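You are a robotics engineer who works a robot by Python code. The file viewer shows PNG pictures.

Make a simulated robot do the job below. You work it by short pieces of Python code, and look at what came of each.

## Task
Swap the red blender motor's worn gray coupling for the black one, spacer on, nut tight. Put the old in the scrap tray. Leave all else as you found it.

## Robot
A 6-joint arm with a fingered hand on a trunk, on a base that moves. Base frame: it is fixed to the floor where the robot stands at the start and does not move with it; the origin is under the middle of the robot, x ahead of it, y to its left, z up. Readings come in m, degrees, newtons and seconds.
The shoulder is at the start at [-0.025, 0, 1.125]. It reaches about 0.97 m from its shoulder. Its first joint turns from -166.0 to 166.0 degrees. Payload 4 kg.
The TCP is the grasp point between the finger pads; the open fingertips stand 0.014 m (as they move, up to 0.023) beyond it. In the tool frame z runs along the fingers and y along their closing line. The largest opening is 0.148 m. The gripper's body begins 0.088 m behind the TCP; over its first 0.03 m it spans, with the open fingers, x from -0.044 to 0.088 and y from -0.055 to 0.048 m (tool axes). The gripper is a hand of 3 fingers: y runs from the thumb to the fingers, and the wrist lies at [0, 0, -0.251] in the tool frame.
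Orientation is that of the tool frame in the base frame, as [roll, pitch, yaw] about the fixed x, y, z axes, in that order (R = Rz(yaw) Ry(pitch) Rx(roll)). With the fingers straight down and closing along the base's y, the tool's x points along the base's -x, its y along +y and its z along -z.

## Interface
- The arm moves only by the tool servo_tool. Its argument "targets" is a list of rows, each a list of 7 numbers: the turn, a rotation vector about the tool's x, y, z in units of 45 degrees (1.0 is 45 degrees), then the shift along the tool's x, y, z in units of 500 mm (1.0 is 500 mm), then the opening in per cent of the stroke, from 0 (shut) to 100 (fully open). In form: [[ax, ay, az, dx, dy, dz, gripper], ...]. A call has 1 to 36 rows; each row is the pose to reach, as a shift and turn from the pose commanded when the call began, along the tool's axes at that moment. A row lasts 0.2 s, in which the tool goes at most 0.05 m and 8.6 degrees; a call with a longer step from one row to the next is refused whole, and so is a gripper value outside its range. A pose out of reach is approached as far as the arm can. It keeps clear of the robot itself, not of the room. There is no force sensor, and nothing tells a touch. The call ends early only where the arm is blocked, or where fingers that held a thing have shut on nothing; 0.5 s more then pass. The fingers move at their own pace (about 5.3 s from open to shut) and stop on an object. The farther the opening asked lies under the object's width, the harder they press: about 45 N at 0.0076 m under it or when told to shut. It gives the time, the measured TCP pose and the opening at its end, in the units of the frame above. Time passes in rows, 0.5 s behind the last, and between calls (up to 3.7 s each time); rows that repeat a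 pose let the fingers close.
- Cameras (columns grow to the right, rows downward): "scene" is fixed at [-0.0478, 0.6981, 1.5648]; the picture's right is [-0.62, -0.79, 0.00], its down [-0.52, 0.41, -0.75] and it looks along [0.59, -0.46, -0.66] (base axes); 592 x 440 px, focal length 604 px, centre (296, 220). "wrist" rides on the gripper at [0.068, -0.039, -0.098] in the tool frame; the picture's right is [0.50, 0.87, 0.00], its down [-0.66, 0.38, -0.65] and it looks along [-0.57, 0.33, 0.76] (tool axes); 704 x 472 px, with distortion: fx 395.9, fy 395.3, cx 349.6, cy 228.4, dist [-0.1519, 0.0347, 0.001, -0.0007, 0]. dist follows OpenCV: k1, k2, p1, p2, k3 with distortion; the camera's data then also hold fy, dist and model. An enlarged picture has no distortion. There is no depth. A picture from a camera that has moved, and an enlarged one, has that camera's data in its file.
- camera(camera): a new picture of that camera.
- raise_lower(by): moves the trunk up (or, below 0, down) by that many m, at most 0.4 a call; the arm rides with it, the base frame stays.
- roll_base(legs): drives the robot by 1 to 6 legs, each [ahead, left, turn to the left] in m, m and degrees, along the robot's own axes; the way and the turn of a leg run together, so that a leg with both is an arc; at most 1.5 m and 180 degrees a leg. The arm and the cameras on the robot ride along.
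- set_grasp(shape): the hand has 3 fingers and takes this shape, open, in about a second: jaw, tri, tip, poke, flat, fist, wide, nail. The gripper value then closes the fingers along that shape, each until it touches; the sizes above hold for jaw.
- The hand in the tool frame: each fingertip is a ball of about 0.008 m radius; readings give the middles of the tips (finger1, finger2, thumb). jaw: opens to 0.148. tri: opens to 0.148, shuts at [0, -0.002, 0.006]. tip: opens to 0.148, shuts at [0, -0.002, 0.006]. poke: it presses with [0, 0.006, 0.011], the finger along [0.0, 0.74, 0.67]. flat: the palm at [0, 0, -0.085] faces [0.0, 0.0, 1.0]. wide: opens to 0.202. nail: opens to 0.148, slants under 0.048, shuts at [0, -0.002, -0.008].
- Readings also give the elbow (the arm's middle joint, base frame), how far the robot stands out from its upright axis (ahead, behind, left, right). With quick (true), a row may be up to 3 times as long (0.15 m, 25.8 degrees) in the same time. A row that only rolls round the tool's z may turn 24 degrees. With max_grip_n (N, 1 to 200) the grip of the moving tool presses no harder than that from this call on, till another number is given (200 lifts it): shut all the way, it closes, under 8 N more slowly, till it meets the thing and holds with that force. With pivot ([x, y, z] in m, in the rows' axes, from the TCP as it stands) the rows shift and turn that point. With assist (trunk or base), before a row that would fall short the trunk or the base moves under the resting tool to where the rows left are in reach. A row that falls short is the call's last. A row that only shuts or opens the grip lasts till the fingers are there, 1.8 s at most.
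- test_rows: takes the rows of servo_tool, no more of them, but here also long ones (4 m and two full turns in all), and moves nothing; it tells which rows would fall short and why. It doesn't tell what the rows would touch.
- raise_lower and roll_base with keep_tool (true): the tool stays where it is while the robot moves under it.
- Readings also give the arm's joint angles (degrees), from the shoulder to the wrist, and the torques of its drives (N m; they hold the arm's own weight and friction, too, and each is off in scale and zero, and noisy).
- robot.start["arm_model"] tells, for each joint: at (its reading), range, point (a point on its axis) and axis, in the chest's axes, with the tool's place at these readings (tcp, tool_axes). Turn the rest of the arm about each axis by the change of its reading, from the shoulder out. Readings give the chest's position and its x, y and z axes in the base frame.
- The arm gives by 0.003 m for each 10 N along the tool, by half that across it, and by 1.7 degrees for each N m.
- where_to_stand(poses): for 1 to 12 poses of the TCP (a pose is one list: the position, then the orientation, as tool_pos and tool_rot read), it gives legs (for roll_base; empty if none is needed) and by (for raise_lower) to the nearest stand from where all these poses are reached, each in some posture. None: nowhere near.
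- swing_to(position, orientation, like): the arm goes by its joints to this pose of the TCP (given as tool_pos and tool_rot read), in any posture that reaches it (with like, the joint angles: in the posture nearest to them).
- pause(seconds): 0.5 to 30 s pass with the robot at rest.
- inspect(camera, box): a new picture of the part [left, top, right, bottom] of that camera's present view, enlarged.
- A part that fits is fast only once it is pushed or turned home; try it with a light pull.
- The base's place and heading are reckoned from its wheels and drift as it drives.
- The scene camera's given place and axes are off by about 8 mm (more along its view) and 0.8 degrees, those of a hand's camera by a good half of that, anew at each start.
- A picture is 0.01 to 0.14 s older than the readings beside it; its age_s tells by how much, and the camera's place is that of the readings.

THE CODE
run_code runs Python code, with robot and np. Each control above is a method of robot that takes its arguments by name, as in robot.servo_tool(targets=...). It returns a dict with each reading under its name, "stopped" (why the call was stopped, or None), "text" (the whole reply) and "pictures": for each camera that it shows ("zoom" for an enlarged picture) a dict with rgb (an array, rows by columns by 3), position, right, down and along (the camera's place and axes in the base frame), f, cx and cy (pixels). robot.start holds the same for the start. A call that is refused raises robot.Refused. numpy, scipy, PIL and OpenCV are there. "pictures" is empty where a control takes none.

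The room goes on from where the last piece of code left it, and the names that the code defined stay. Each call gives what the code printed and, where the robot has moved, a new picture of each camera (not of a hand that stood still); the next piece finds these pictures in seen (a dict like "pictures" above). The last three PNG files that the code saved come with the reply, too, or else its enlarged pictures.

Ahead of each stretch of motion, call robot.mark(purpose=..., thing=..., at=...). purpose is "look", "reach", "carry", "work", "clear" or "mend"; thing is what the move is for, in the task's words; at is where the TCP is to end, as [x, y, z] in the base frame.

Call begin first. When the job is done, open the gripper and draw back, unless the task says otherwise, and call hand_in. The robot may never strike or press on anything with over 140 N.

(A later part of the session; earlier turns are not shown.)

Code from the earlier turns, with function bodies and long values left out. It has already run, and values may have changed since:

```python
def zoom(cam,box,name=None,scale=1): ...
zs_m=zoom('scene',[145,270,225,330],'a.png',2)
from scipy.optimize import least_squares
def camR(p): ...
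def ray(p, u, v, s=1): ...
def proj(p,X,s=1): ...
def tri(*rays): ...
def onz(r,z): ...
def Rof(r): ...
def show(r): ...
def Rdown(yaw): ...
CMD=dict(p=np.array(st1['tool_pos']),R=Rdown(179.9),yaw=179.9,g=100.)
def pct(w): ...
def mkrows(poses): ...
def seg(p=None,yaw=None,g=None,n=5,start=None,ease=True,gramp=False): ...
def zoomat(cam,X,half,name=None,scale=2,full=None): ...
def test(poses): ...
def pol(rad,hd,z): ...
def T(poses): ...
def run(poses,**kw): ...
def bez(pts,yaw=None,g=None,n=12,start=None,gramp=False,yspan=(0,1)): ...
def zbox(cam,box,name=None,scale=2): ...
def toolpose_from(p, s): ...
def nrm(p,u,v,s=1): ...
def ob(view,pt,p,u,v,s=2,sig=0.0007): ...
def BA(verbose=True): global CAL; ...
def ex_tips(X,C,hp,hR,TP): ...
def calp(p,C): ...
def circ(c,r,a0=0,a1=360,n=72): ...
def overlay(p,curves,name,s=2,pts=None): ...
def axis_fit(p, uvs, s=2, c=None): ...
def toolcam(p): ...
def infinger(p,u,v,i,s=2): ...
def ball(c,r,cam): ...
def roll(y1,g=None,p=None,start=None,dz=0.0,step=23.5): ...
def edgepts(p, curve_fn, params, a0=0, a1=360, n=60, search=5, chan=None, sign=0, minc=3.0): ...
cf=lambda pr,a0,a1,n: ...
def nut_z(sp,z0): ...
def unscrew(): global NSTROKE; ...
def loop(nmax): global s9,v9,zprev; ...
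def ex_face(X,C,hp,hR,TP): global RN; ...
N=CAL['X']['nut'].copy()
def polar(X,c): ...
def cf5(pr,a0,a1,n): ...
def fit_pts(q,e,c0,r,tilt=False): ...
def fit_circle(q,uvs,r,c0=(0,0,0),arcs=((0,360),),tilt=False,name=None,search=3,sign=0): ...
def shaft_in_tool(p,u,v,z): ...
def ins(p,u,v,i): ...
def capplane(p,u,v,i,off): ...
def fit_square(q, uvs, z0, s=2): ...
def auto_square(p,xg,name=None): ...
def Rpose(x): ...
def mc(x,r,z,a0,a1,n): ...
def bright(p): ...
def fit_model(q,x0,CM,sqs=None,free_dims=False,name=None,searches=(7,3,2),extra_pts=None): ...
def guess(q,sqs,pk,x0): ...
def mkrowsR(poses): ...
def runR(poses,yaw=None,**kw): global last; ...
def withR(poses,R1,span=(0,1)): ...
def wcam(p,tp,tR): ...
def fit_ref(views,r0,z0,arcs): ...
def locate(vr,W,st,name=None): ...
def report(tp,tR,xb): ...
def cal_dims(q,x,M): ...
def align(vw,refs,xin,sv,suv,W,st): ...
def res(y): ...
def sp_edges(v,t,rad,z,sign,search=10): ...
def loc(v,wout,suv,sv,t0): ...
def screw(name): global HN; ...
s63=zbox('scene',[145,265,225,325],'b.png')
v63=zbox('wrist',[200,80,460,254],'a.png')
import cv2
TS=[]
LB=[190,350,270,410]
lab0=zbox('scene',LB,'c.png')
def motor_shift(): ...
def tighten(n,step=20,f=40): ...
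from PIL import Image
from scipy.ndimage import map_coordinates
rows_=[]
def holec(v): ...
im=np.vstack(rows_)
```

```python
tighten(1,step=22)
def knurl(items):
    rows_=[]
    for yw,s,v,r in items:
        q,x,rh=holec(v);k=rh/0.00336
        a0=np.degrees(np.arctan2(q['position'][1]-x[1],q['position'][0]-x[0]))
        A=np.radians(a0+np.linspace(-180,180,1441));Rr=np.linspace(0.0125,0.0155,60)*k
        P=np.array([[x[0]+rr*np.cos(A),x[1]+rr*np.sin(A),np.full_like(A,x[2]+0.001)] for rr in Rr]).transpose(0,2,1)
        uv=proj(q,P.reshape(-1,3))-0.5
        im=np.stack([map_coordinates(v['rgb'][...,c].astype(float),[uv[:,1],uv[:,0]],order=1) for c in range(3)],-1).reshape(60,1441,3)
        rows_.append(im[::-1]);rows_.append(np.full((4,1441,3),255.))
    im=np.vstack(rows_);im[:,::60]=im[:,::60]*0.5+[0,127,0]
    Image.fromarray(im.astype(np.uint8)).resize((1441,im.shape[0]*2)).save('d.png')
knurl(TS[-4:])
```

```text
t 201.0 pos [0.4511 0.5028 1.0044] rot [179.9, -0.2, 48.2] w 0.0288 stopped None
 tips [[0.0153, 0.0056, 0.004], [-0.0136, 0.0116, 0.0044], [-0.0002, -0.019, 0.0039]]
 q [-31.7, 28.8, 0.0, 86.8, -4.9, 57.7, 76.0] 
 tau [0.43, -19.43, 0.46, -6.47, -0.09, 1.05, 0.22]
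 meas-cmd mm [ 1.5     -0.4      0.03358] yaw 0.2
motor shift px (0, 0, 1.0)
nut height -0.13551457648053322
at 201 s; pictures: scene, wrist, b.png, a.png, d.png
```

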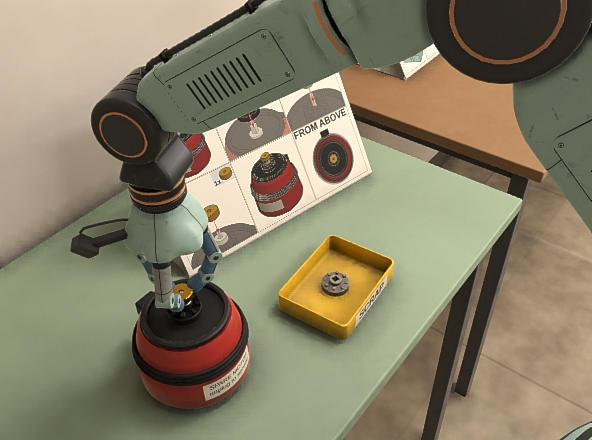

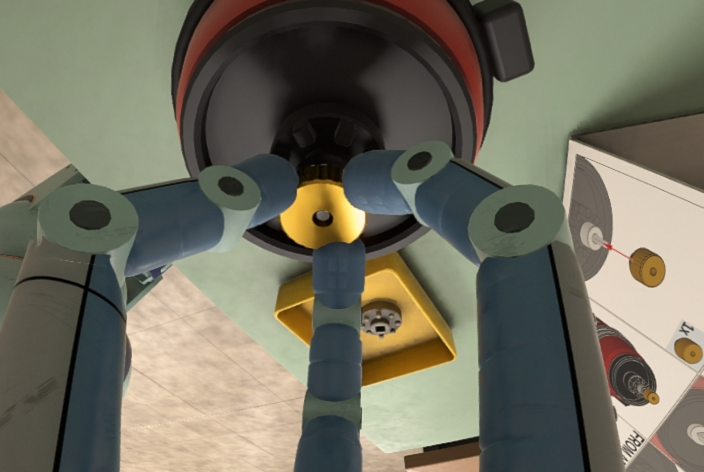

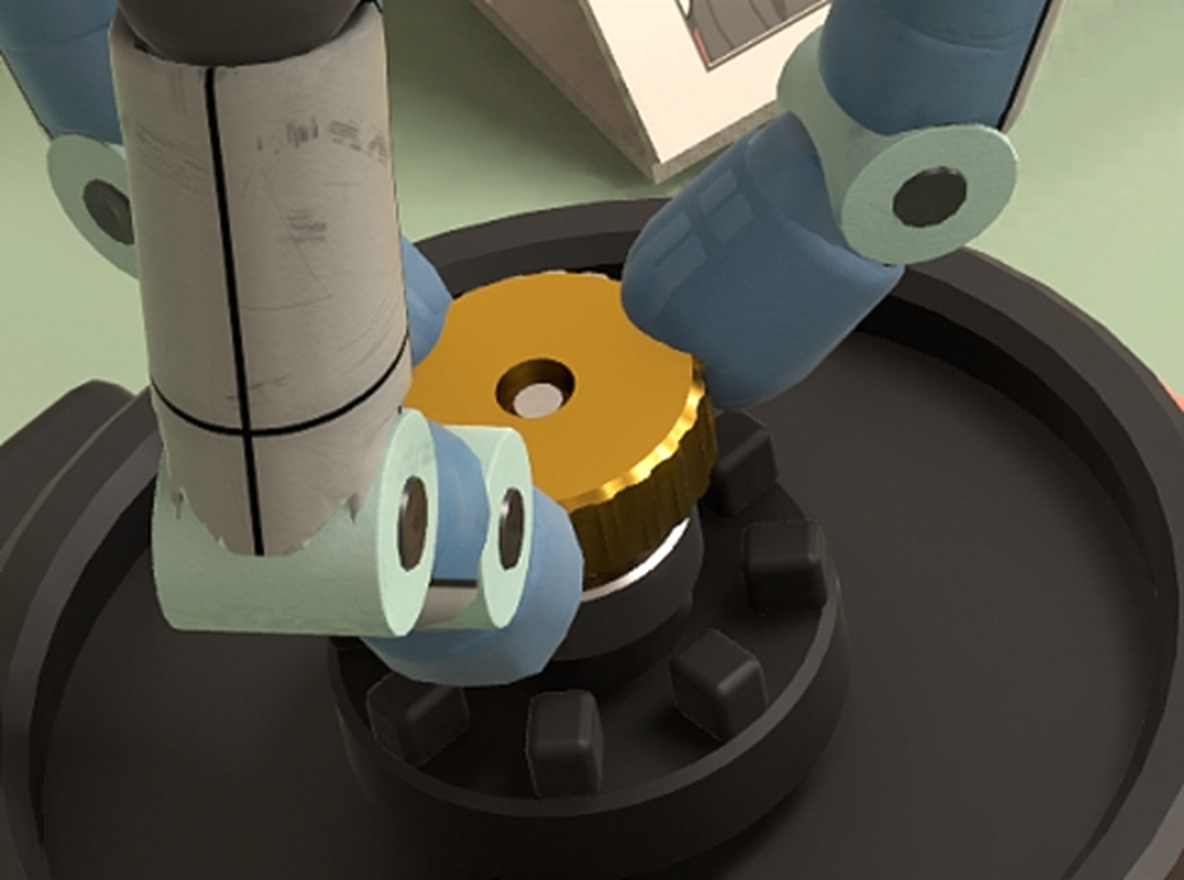

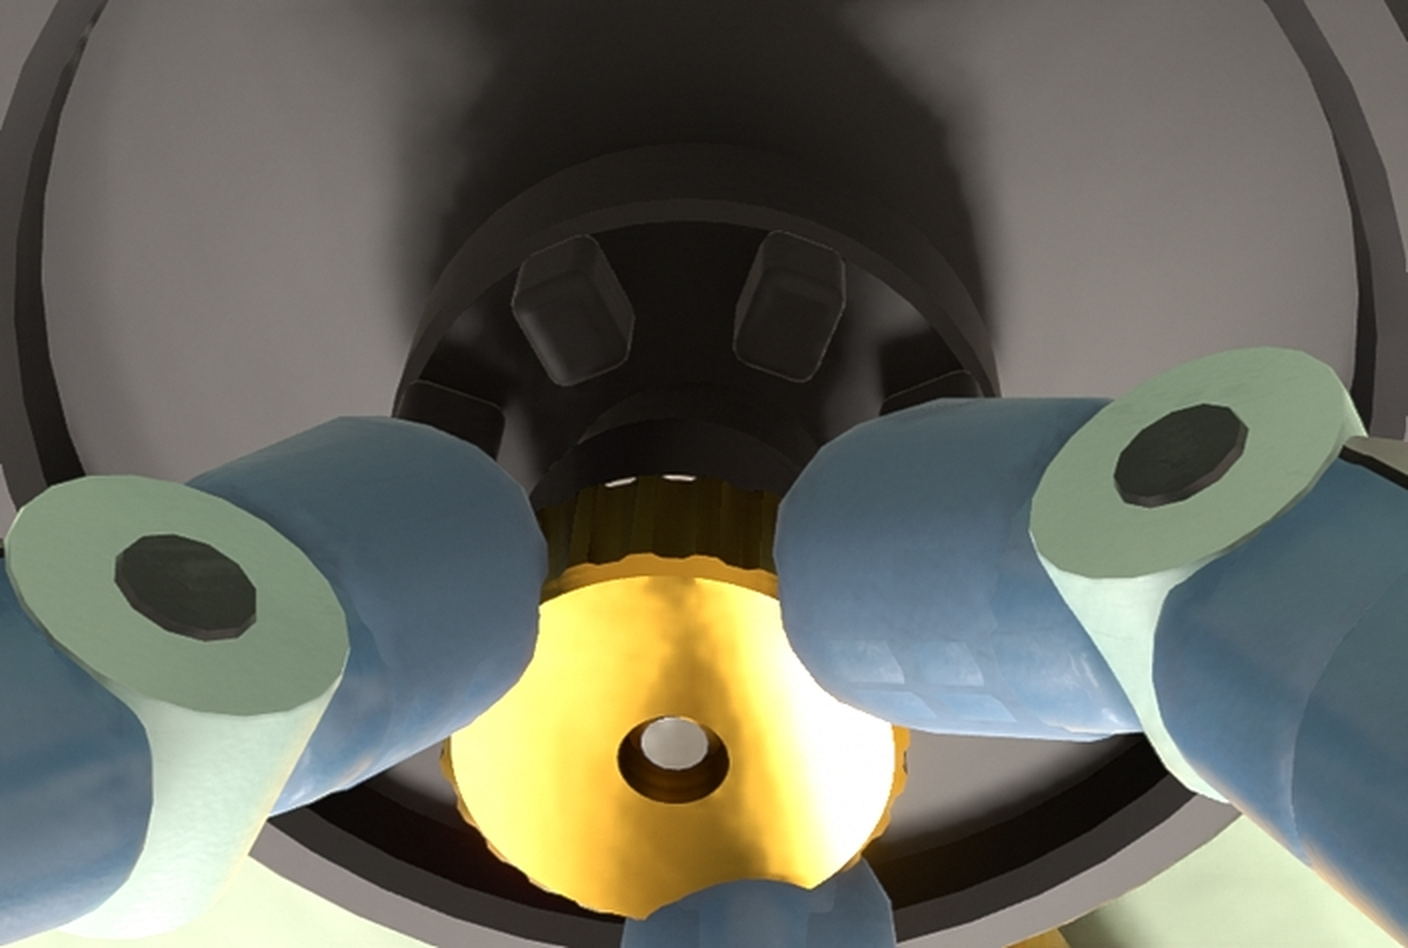

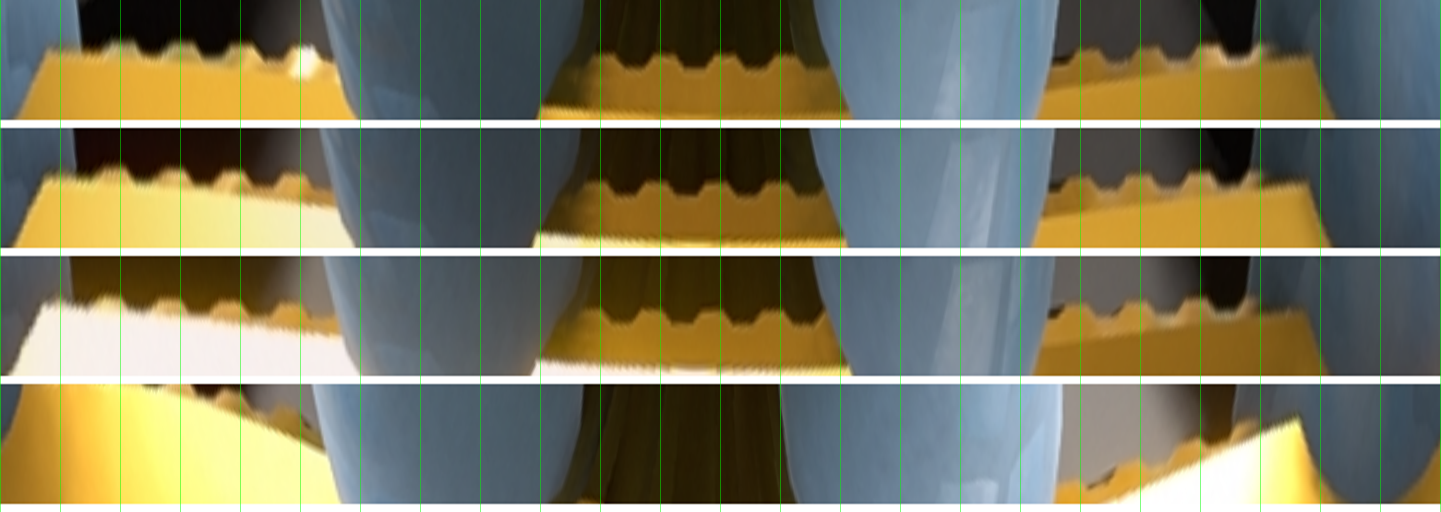

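```python
def knurl_s(items,name='a.png'):
    rows_=[]
    for yw,s,v,r in items:
        q=calp(s,CAL['C']['scene'])
        a0=np.degrees(np.arctan2(q['position'][1]-N[1],q['position'][0]-N[0]))
        A=np.radians(a0+np.linspace(-180,180,1441));Rr=np.linspace(0.012,0.016,60)
        P=np.array([[N[0]+rr*np.cos(A),N[1]+rr*np.sin(A),np.full_like(A,N[2]-0.001)] for rr in Rr]).transpose(0,2,1)
        uv=proj(q,P.reshape(-1,3))-0.5
        im=np.stack([map_coordinates(s['rgb'][...,c].astype(float),[uv[:,1],uv[:,0]],order=1) for c in range(3)],-1).reshape(60,1441,3)
        rows_.append(im[::-1]);rows_.append(np.full((4,1441,3),255.))
    im=np.vstack(rows_);im[:,::60]=im[:,::60]*0.5+[0,127,0]
    Image.fromarray(im.astype(np.uint8)).resize((1441,im.shape[0]*2)).save(name)
knurl_s(TS)
def holec(v,uv=None):
    q=toolcam(v);im=v['rgb'].astype(float)
    sub=im[335:415,295:390];m=(sub[...,0]<130).astype(np.uint8)
    n,l,st,ce=cv2.connectedComponentsWithStats(m);i=1+np.argmax(st[1:,4]);u=295+st[i,0]+st[i,2]/2;w=335+st[i,1]+st[i,3]-22.3
    x=onz(ray(q,u,w),-0.0002)
    for se in (3,2):
        e=edgepts(q,cf,[x[0],x[1],x[2],0.00336],search=se,sign=1,minc=5)
        so=least_squares(lambda c:[np.linalg.norm(onz(ray(q,u,w),x[2])[:2]-c[:2])-c[2] for u,w in e],[x[0],x[1],0.00336],x_scale=1e-3,loss='soft_l1',f_scale=5e-5);x[:2]=so.x[:2]
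    return q,x,so.x[2]
knurl(TS)
```

```text
at 201 s; pictures: a.png, d.png
```

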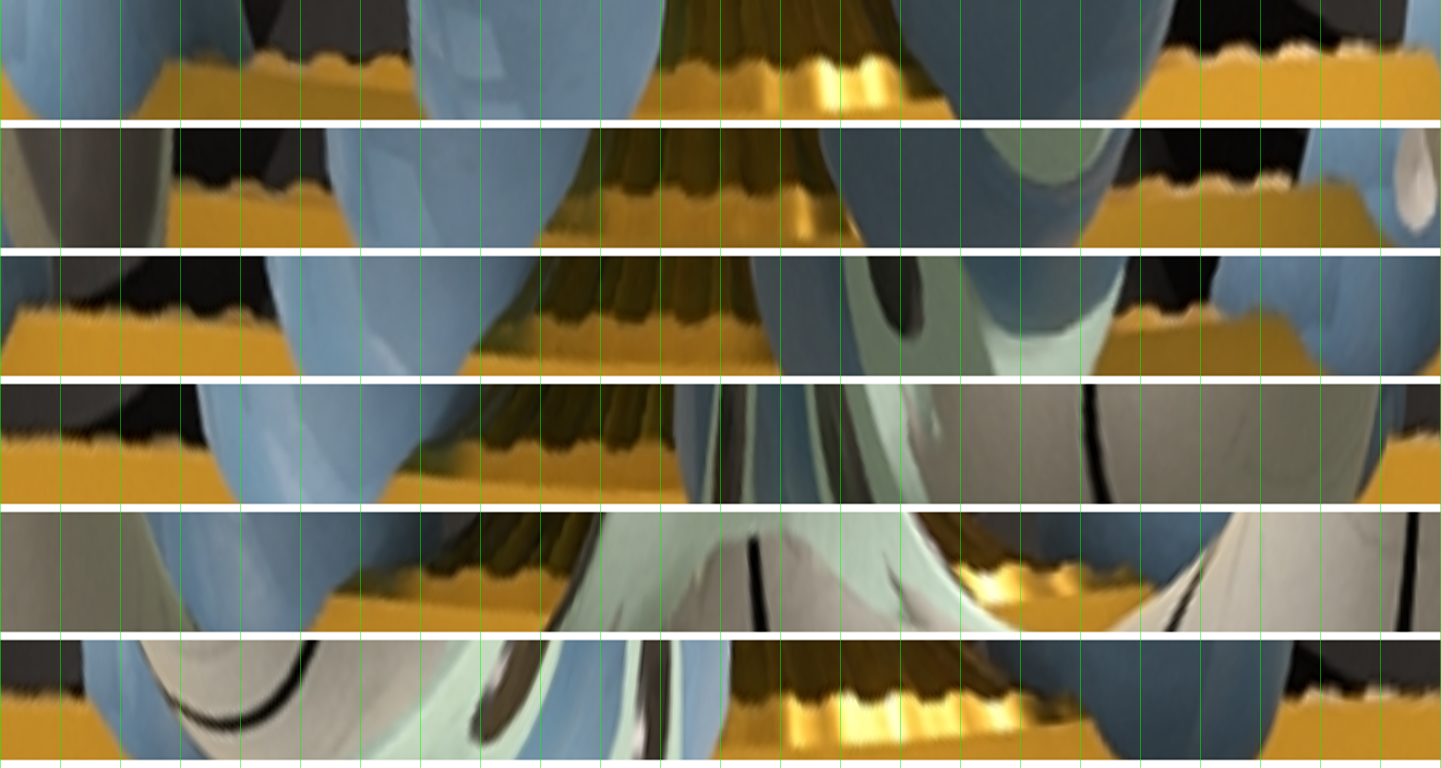

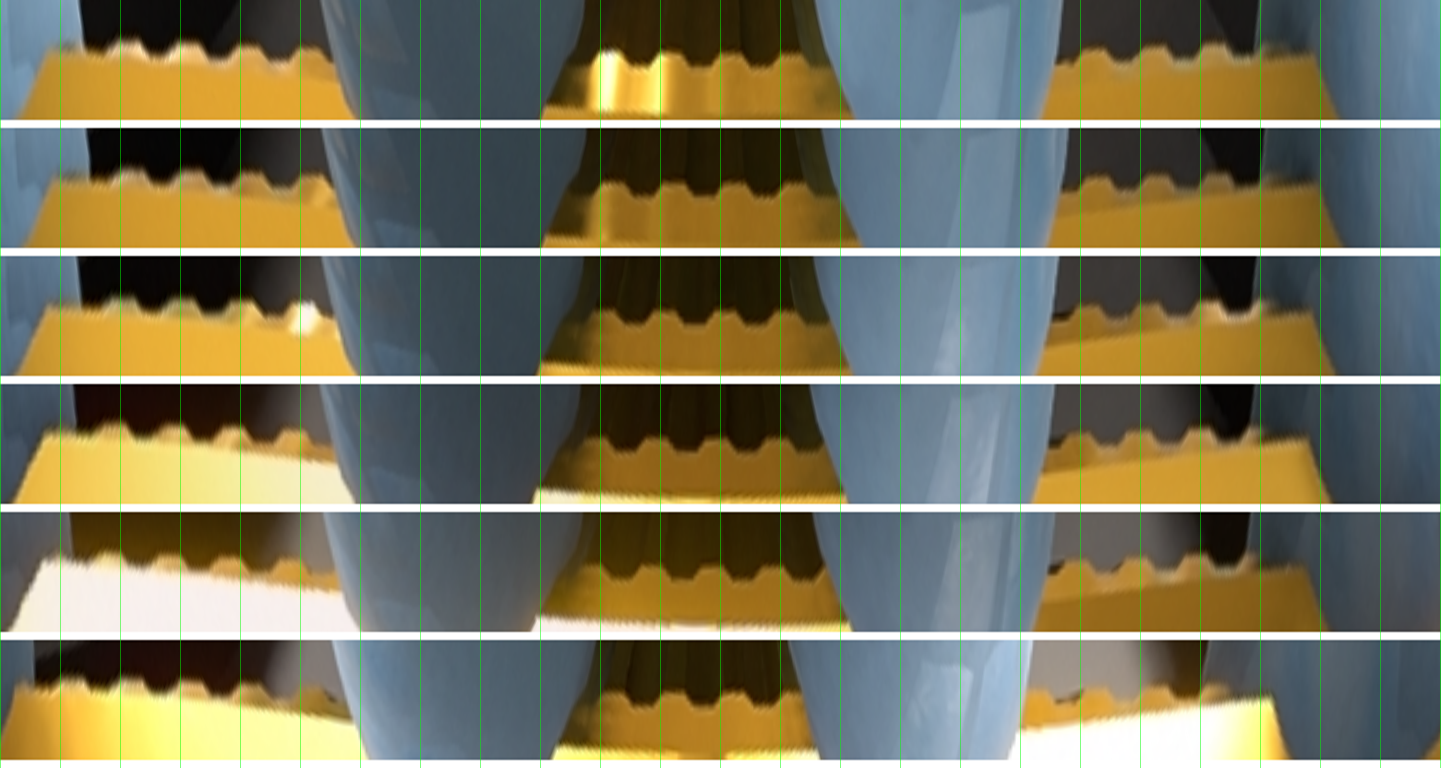

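```python
a=roll(CMD['yaw']-9,g=0,step=5)
robot.mark(purpose='work',thing='nut',at=list(map(float,CMD['p'])))
r=run(a,max_grip_n=50)
print('motor shift px',motor_shift())
s=zbox('scene',[145,265,225,325],'b.png');v=zbox('wrist',[200,80,460,254],'c.png');TS.append((CMD['yaw'],s,v,r))
print('nut height',(nut_z(s,N[2])-N[2])*1e3)
knurl_s(TS[-3:]);knurl(TS[-3:])
```

```text
t 201.9 pos [0.4514 0.5029 1.0041] rot [179.8, -0.1, 39.4] w 0.0289 stopped None
 tips [[0.0149, 0.0039, 0.0032], [-0.0127, 0.0127, 0.0029], [0.0, -0.018, 0.0043]]
 q [-31.8, 29.0, 0.0, 86.5, -4.9, 57.9, 84.7] 
 tau [-0.18, -19.73, 0.55, -5.41, 0.4, 1.39, 0.34]
 meas-cmd mm [ 1.8     -0.3     -0.26642] yaw 0.4
motor shift px (0, 0, 1.0)
nut height -0.14041617621574076
at 202 s; pictures: scene, wrist, c.png, a.png, d.png
```

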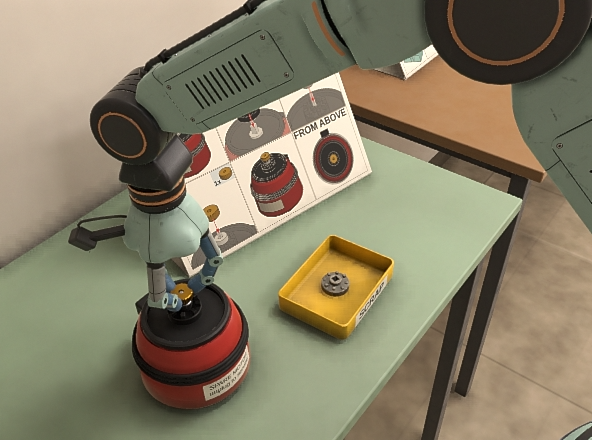

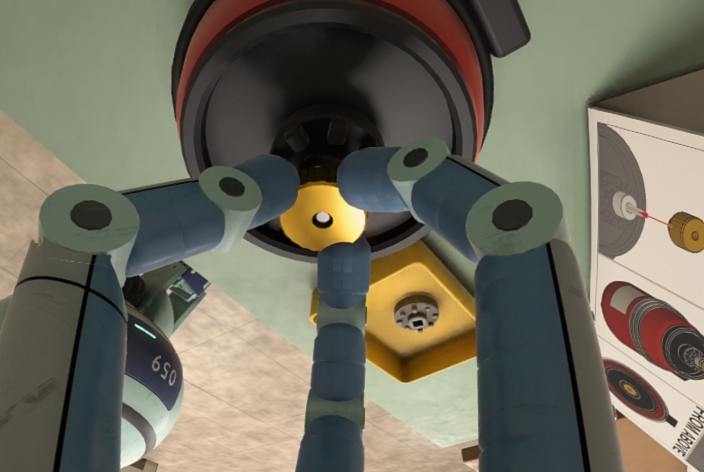

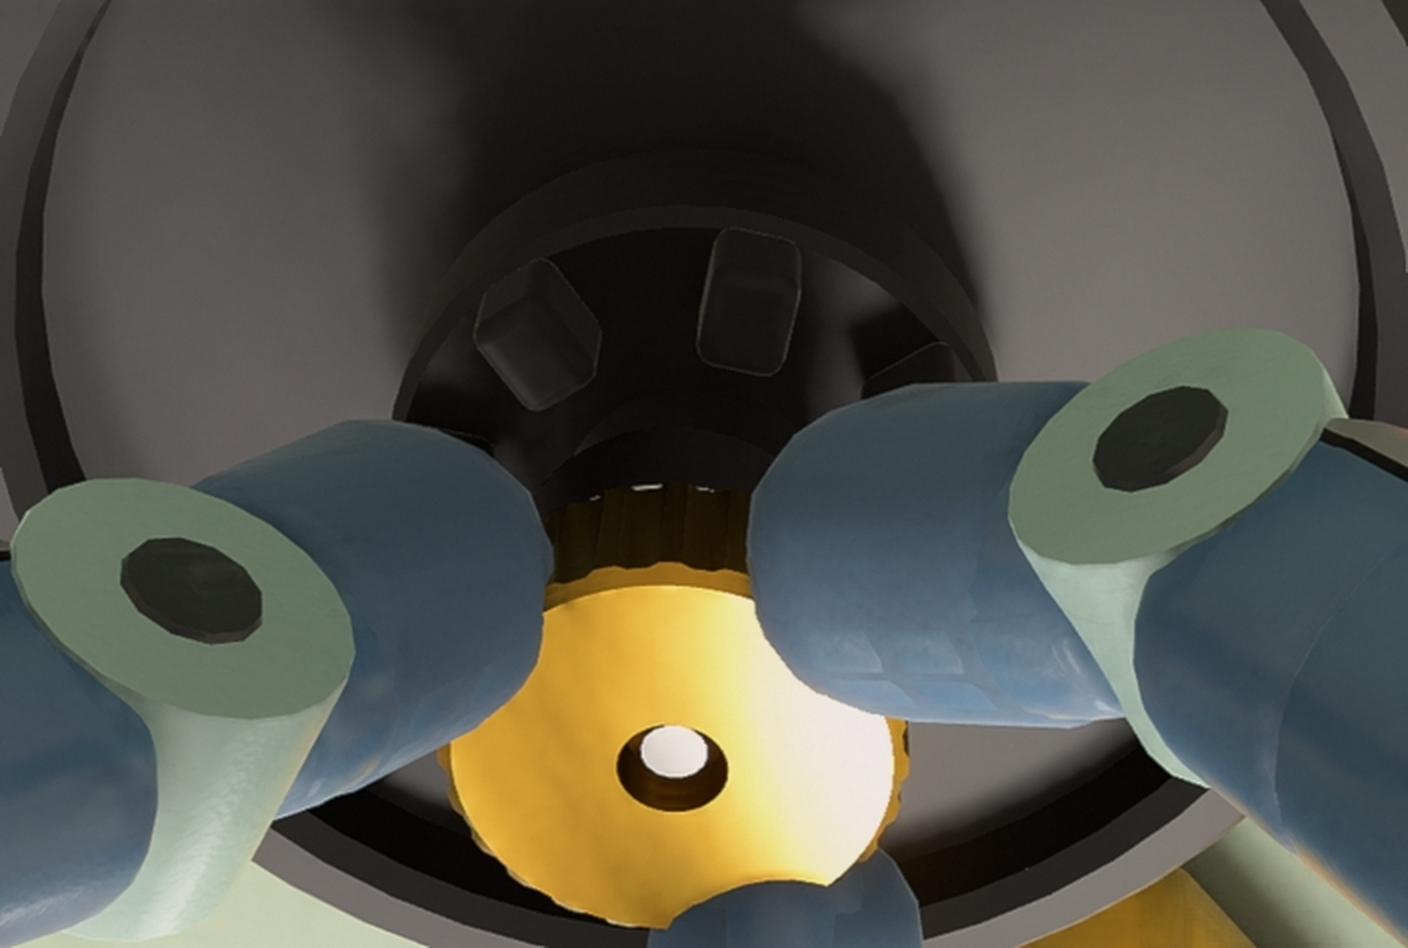

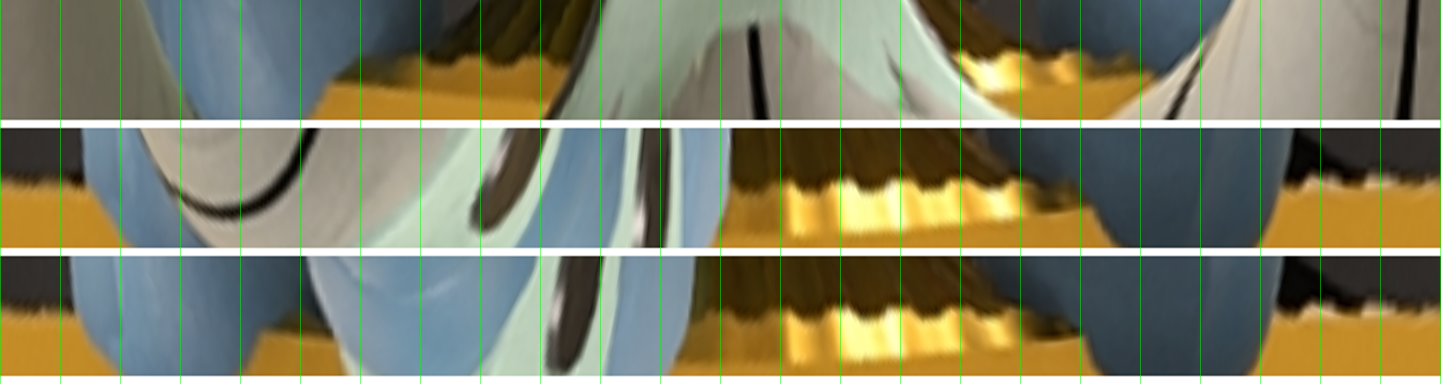

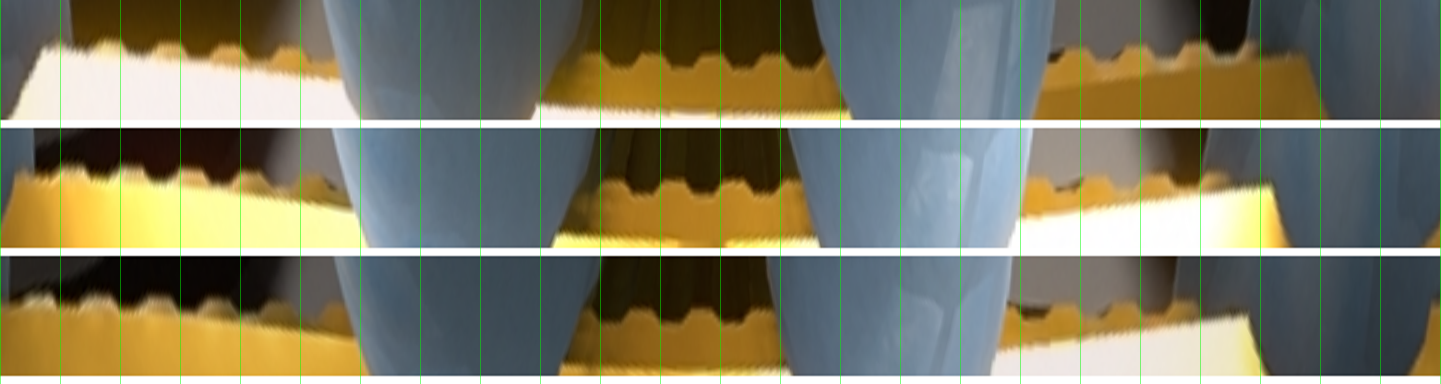

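```python
p0=CMD['p'].copy();yw=CMD['yaw'];G=pct(0.046)
pe=p0+[-0.035,-0.035,0.14]
a=[(p0,yw,G),(p0+[0,0,0.008],yw,G),(p0+[-0.001,-0.001,0.028],yw,G),(p0+[-0.007,-0.007,0.06],yw,G),(p0+[-0.017,-0.017,0.095],yw,G),(p0+[-0.028,-0.028,0.124],yw,G),(pe,yw,G)]
robot.mark(purpose='clear',thing='nut',at=list(map(float,pe)))
r=run(a)
sf=zbox('scene',[145,265,225,325],'a.png');print('nut height',(nut_z(sf,N[2])-N[2])*1e3,'motor',motor_shift())
zbox('scene',[120,220,410,435],'b.png')
A=robot.start['pictures']['scene']['rgb'];B=robot.camera(camera='scene')['pictures']['scene']['rgb']
Image.fromarray(np.hstack([A,B])).resize((1776,660)).save('d.png')
Image.fromarray(sf['rgb']).resize((1184,880)).save('a.png')
```

```text
t 204.5 pos [0.4146 0.4657 1.1459] rot [179.7, -0.1, 38.9] w 0.0464 stopped None
 tips [[0.0267, 0.0162, 0.0055], [-0.0262, 0.0146, 0.0055], [0.0, -0.0309, 0.0051]]
 q [-31.5, 14.4, 0.0, 86.0, -4.3, 73.0, 83.4] 
 tau [-0.6, -14.9, 0.53, -7.8, 0.09, 0.03, 0.0]
 meas-cmd mm [ 0.      -2.5      1.53358] yaw -0.1
nut height 0.04158457988379105 motor (0, 0, 1.0)
at 204 s; pictures: scene, wrist, b.png, d.png, a.png
```

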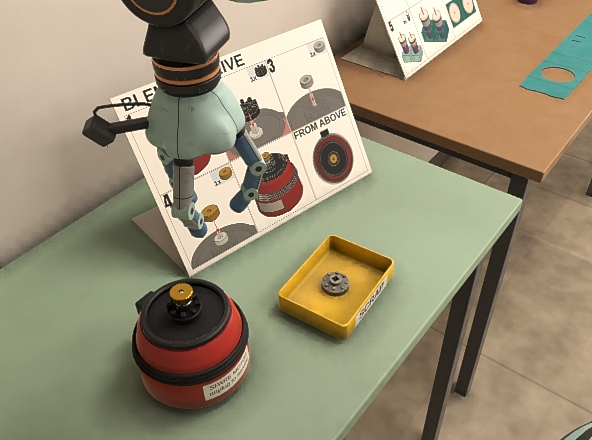

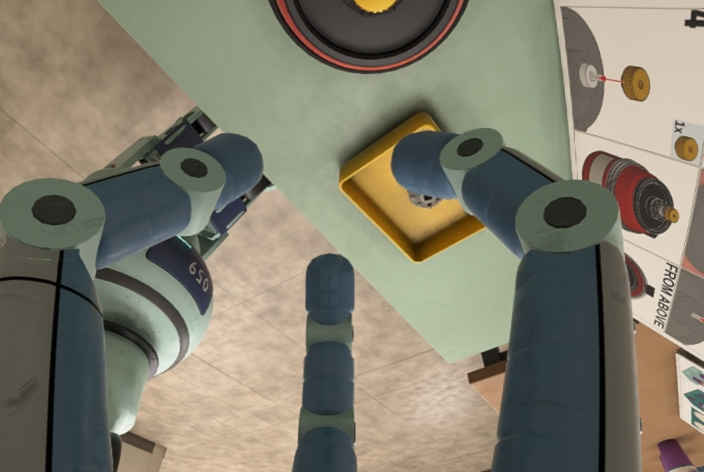

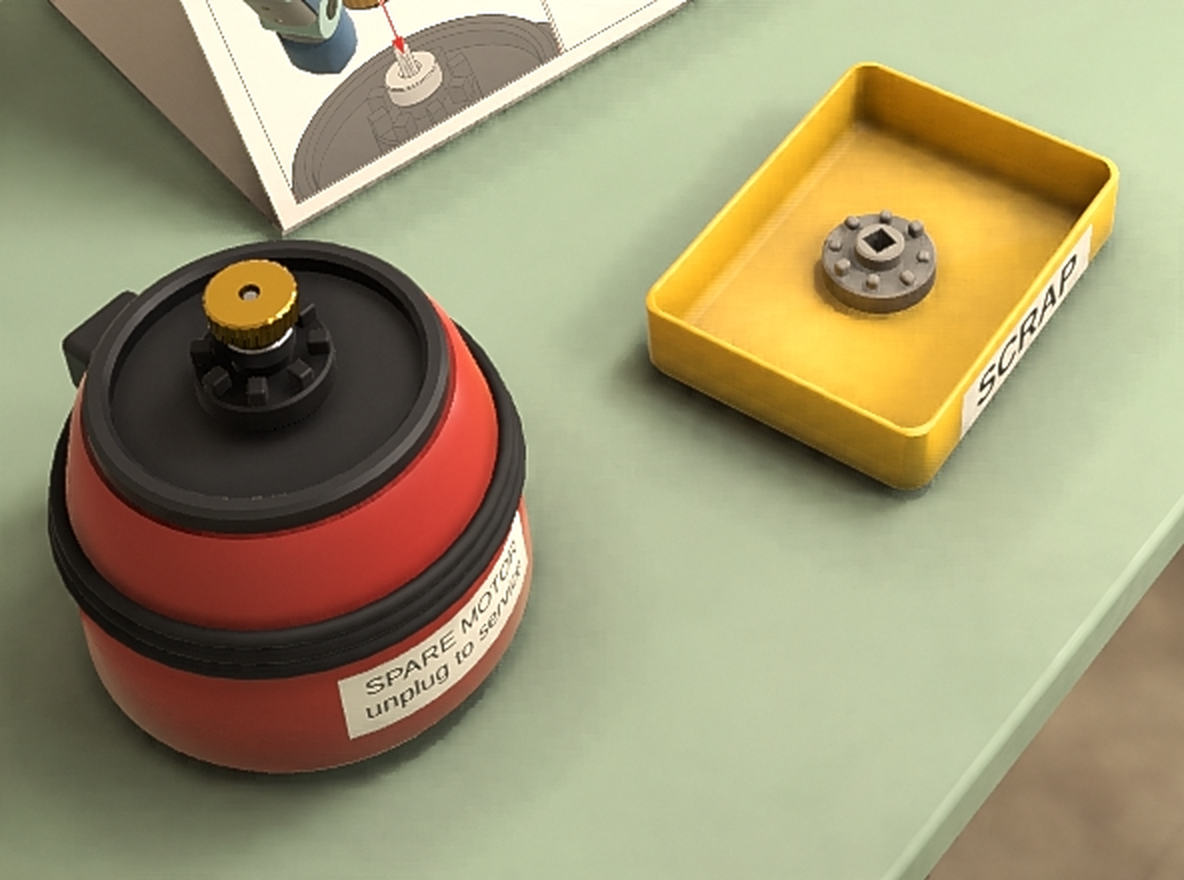

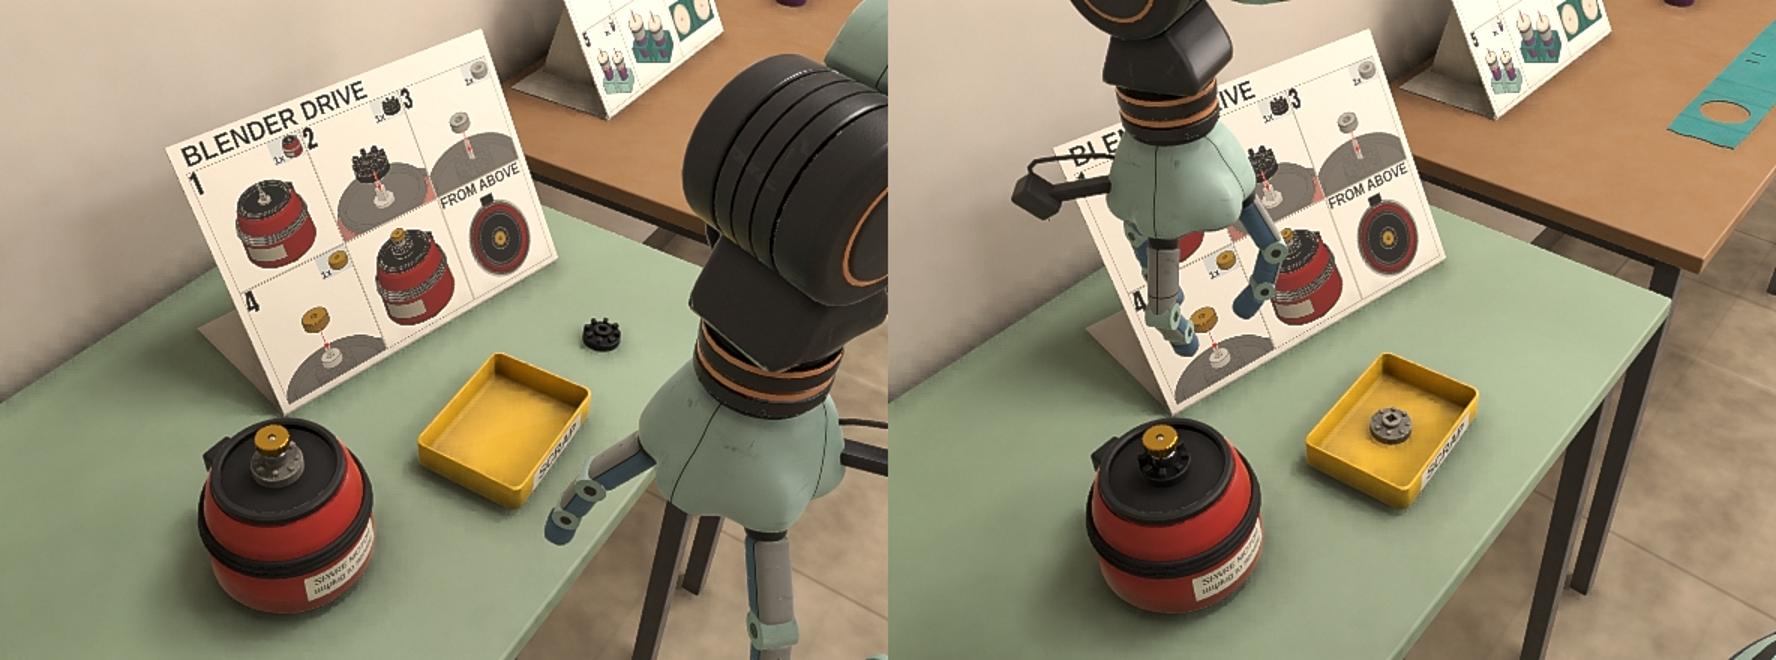

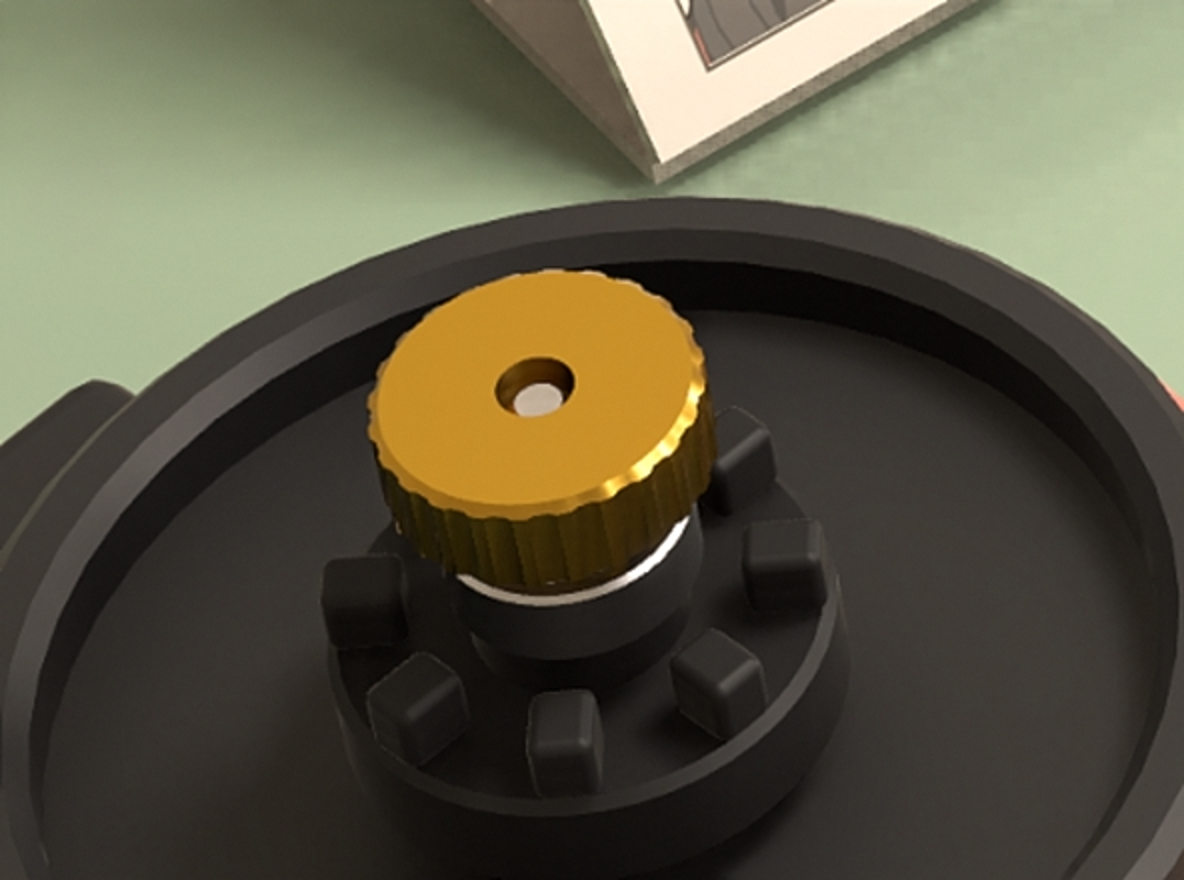

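```python
sg=zbox('scene',[145,265,225,325],'a.png');print('now',(nut_z(sg,N[2])-N[2])*1e3)
sh=zbox('scene',[145,270,225,330],'a.png');print('now, same box as at start',(nut_z(sh,N[2])-N[2])*1e3,'at start',(nut_z(zs_m,N[2])-N[2])*1e3)
Image.fromarray(np.hstack([zs_m['rgb'][60:400,130:460],sh['rgb'][60:400,130:460]])).resize((1650,850),Image.LANCZOS).save('b.png')
knurl_s([TS[-1],(0,sf,None,None),(0,sg,None,None)],'c.png')
```

```text
now 0.04194223011522169
now, same box as at start 0.0360482237213855 at start 0.0741564600370559
at 204 s; pictures: a.png, b.png, c.png
```

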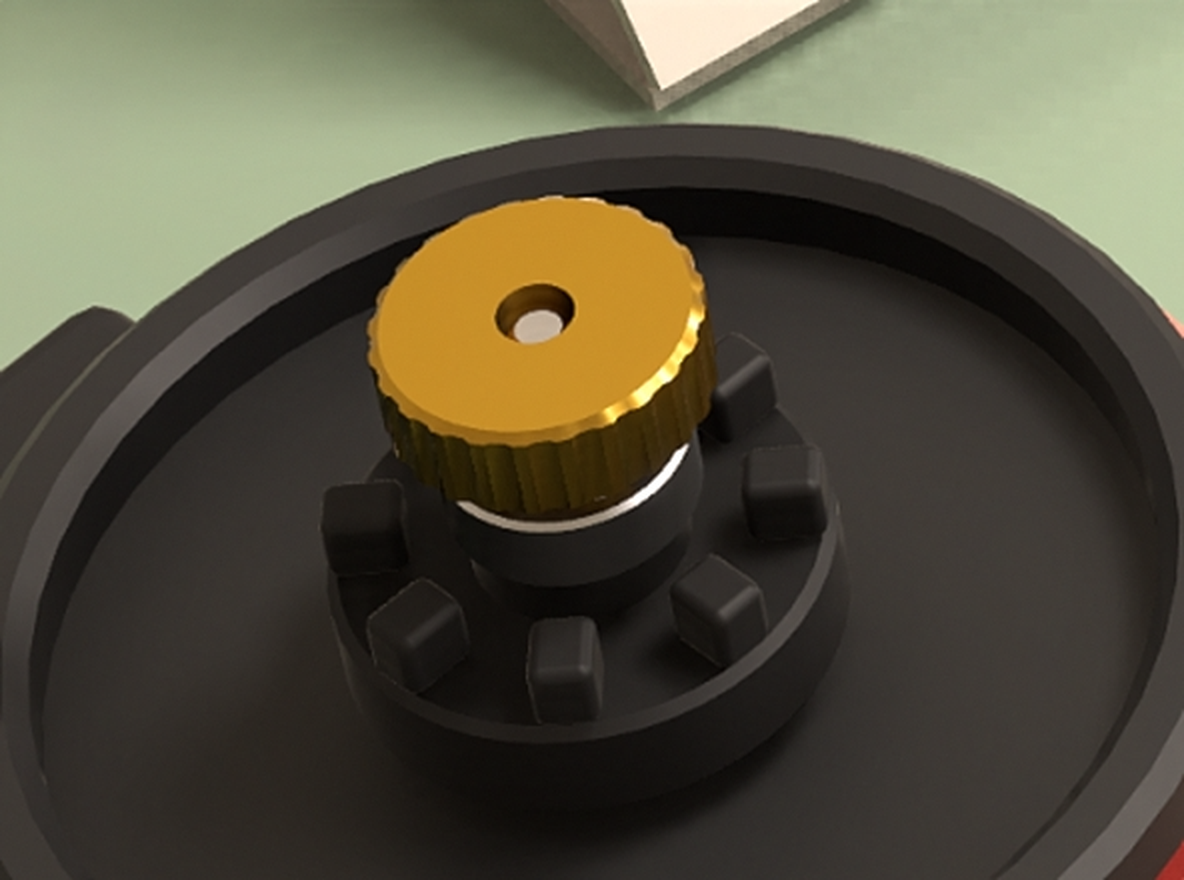

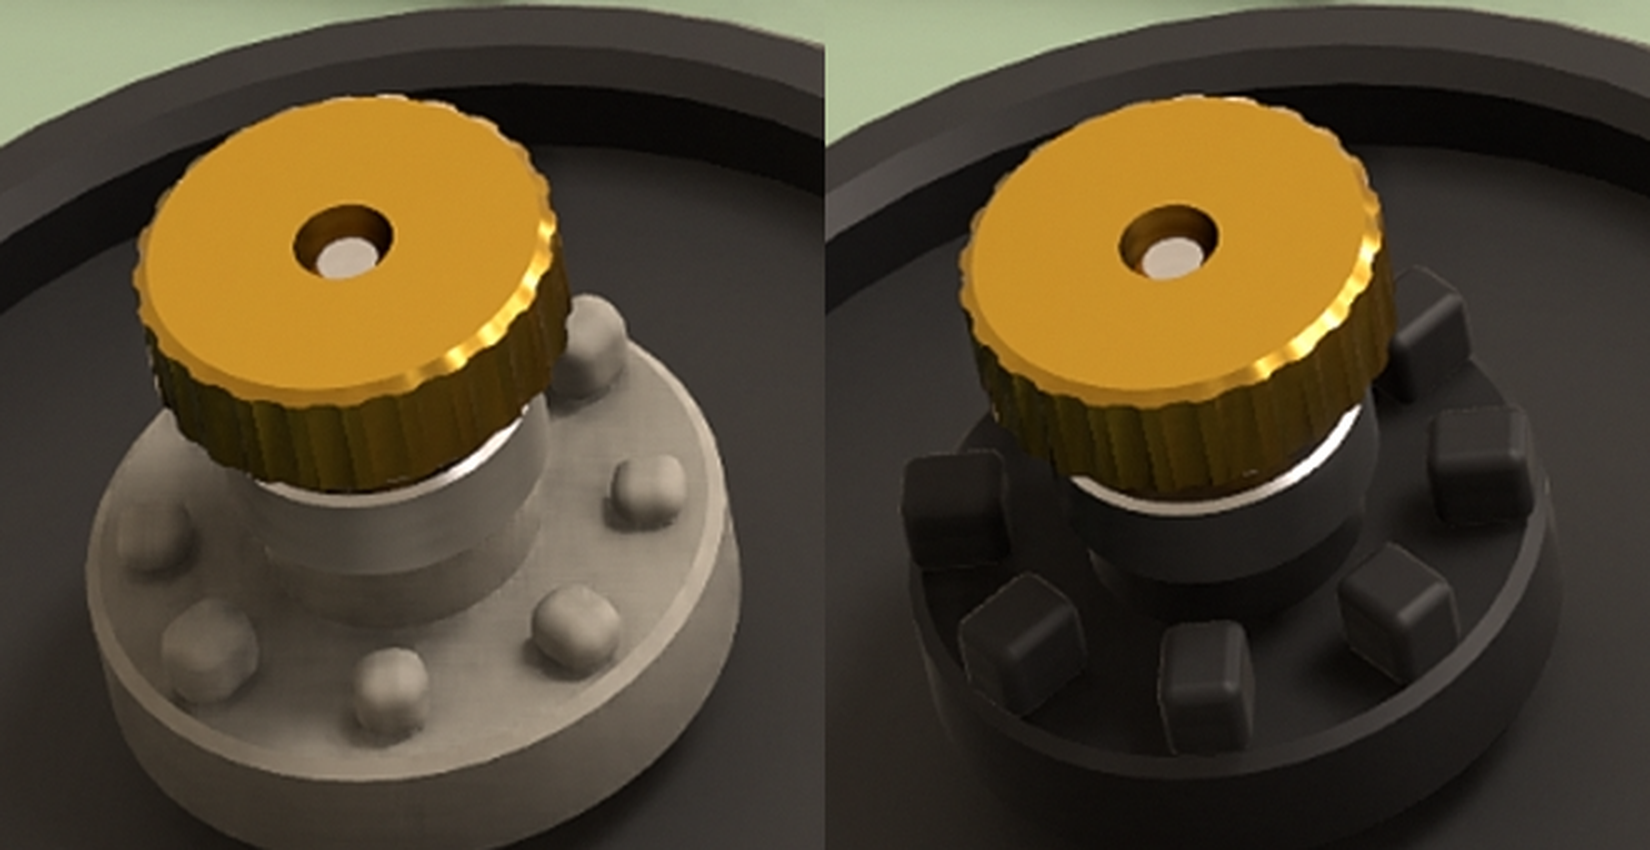

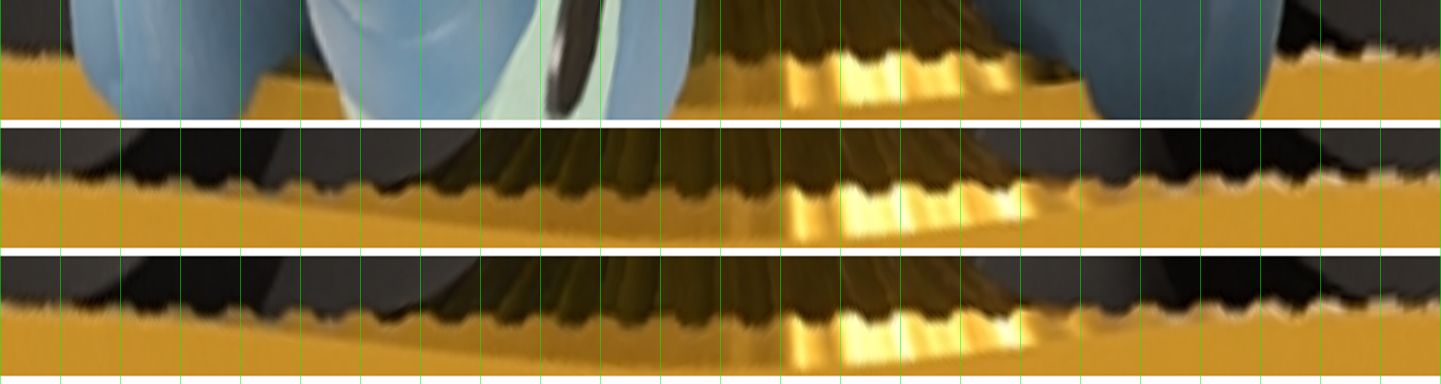

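Request:
hand_in()

```text
Handed in.
```

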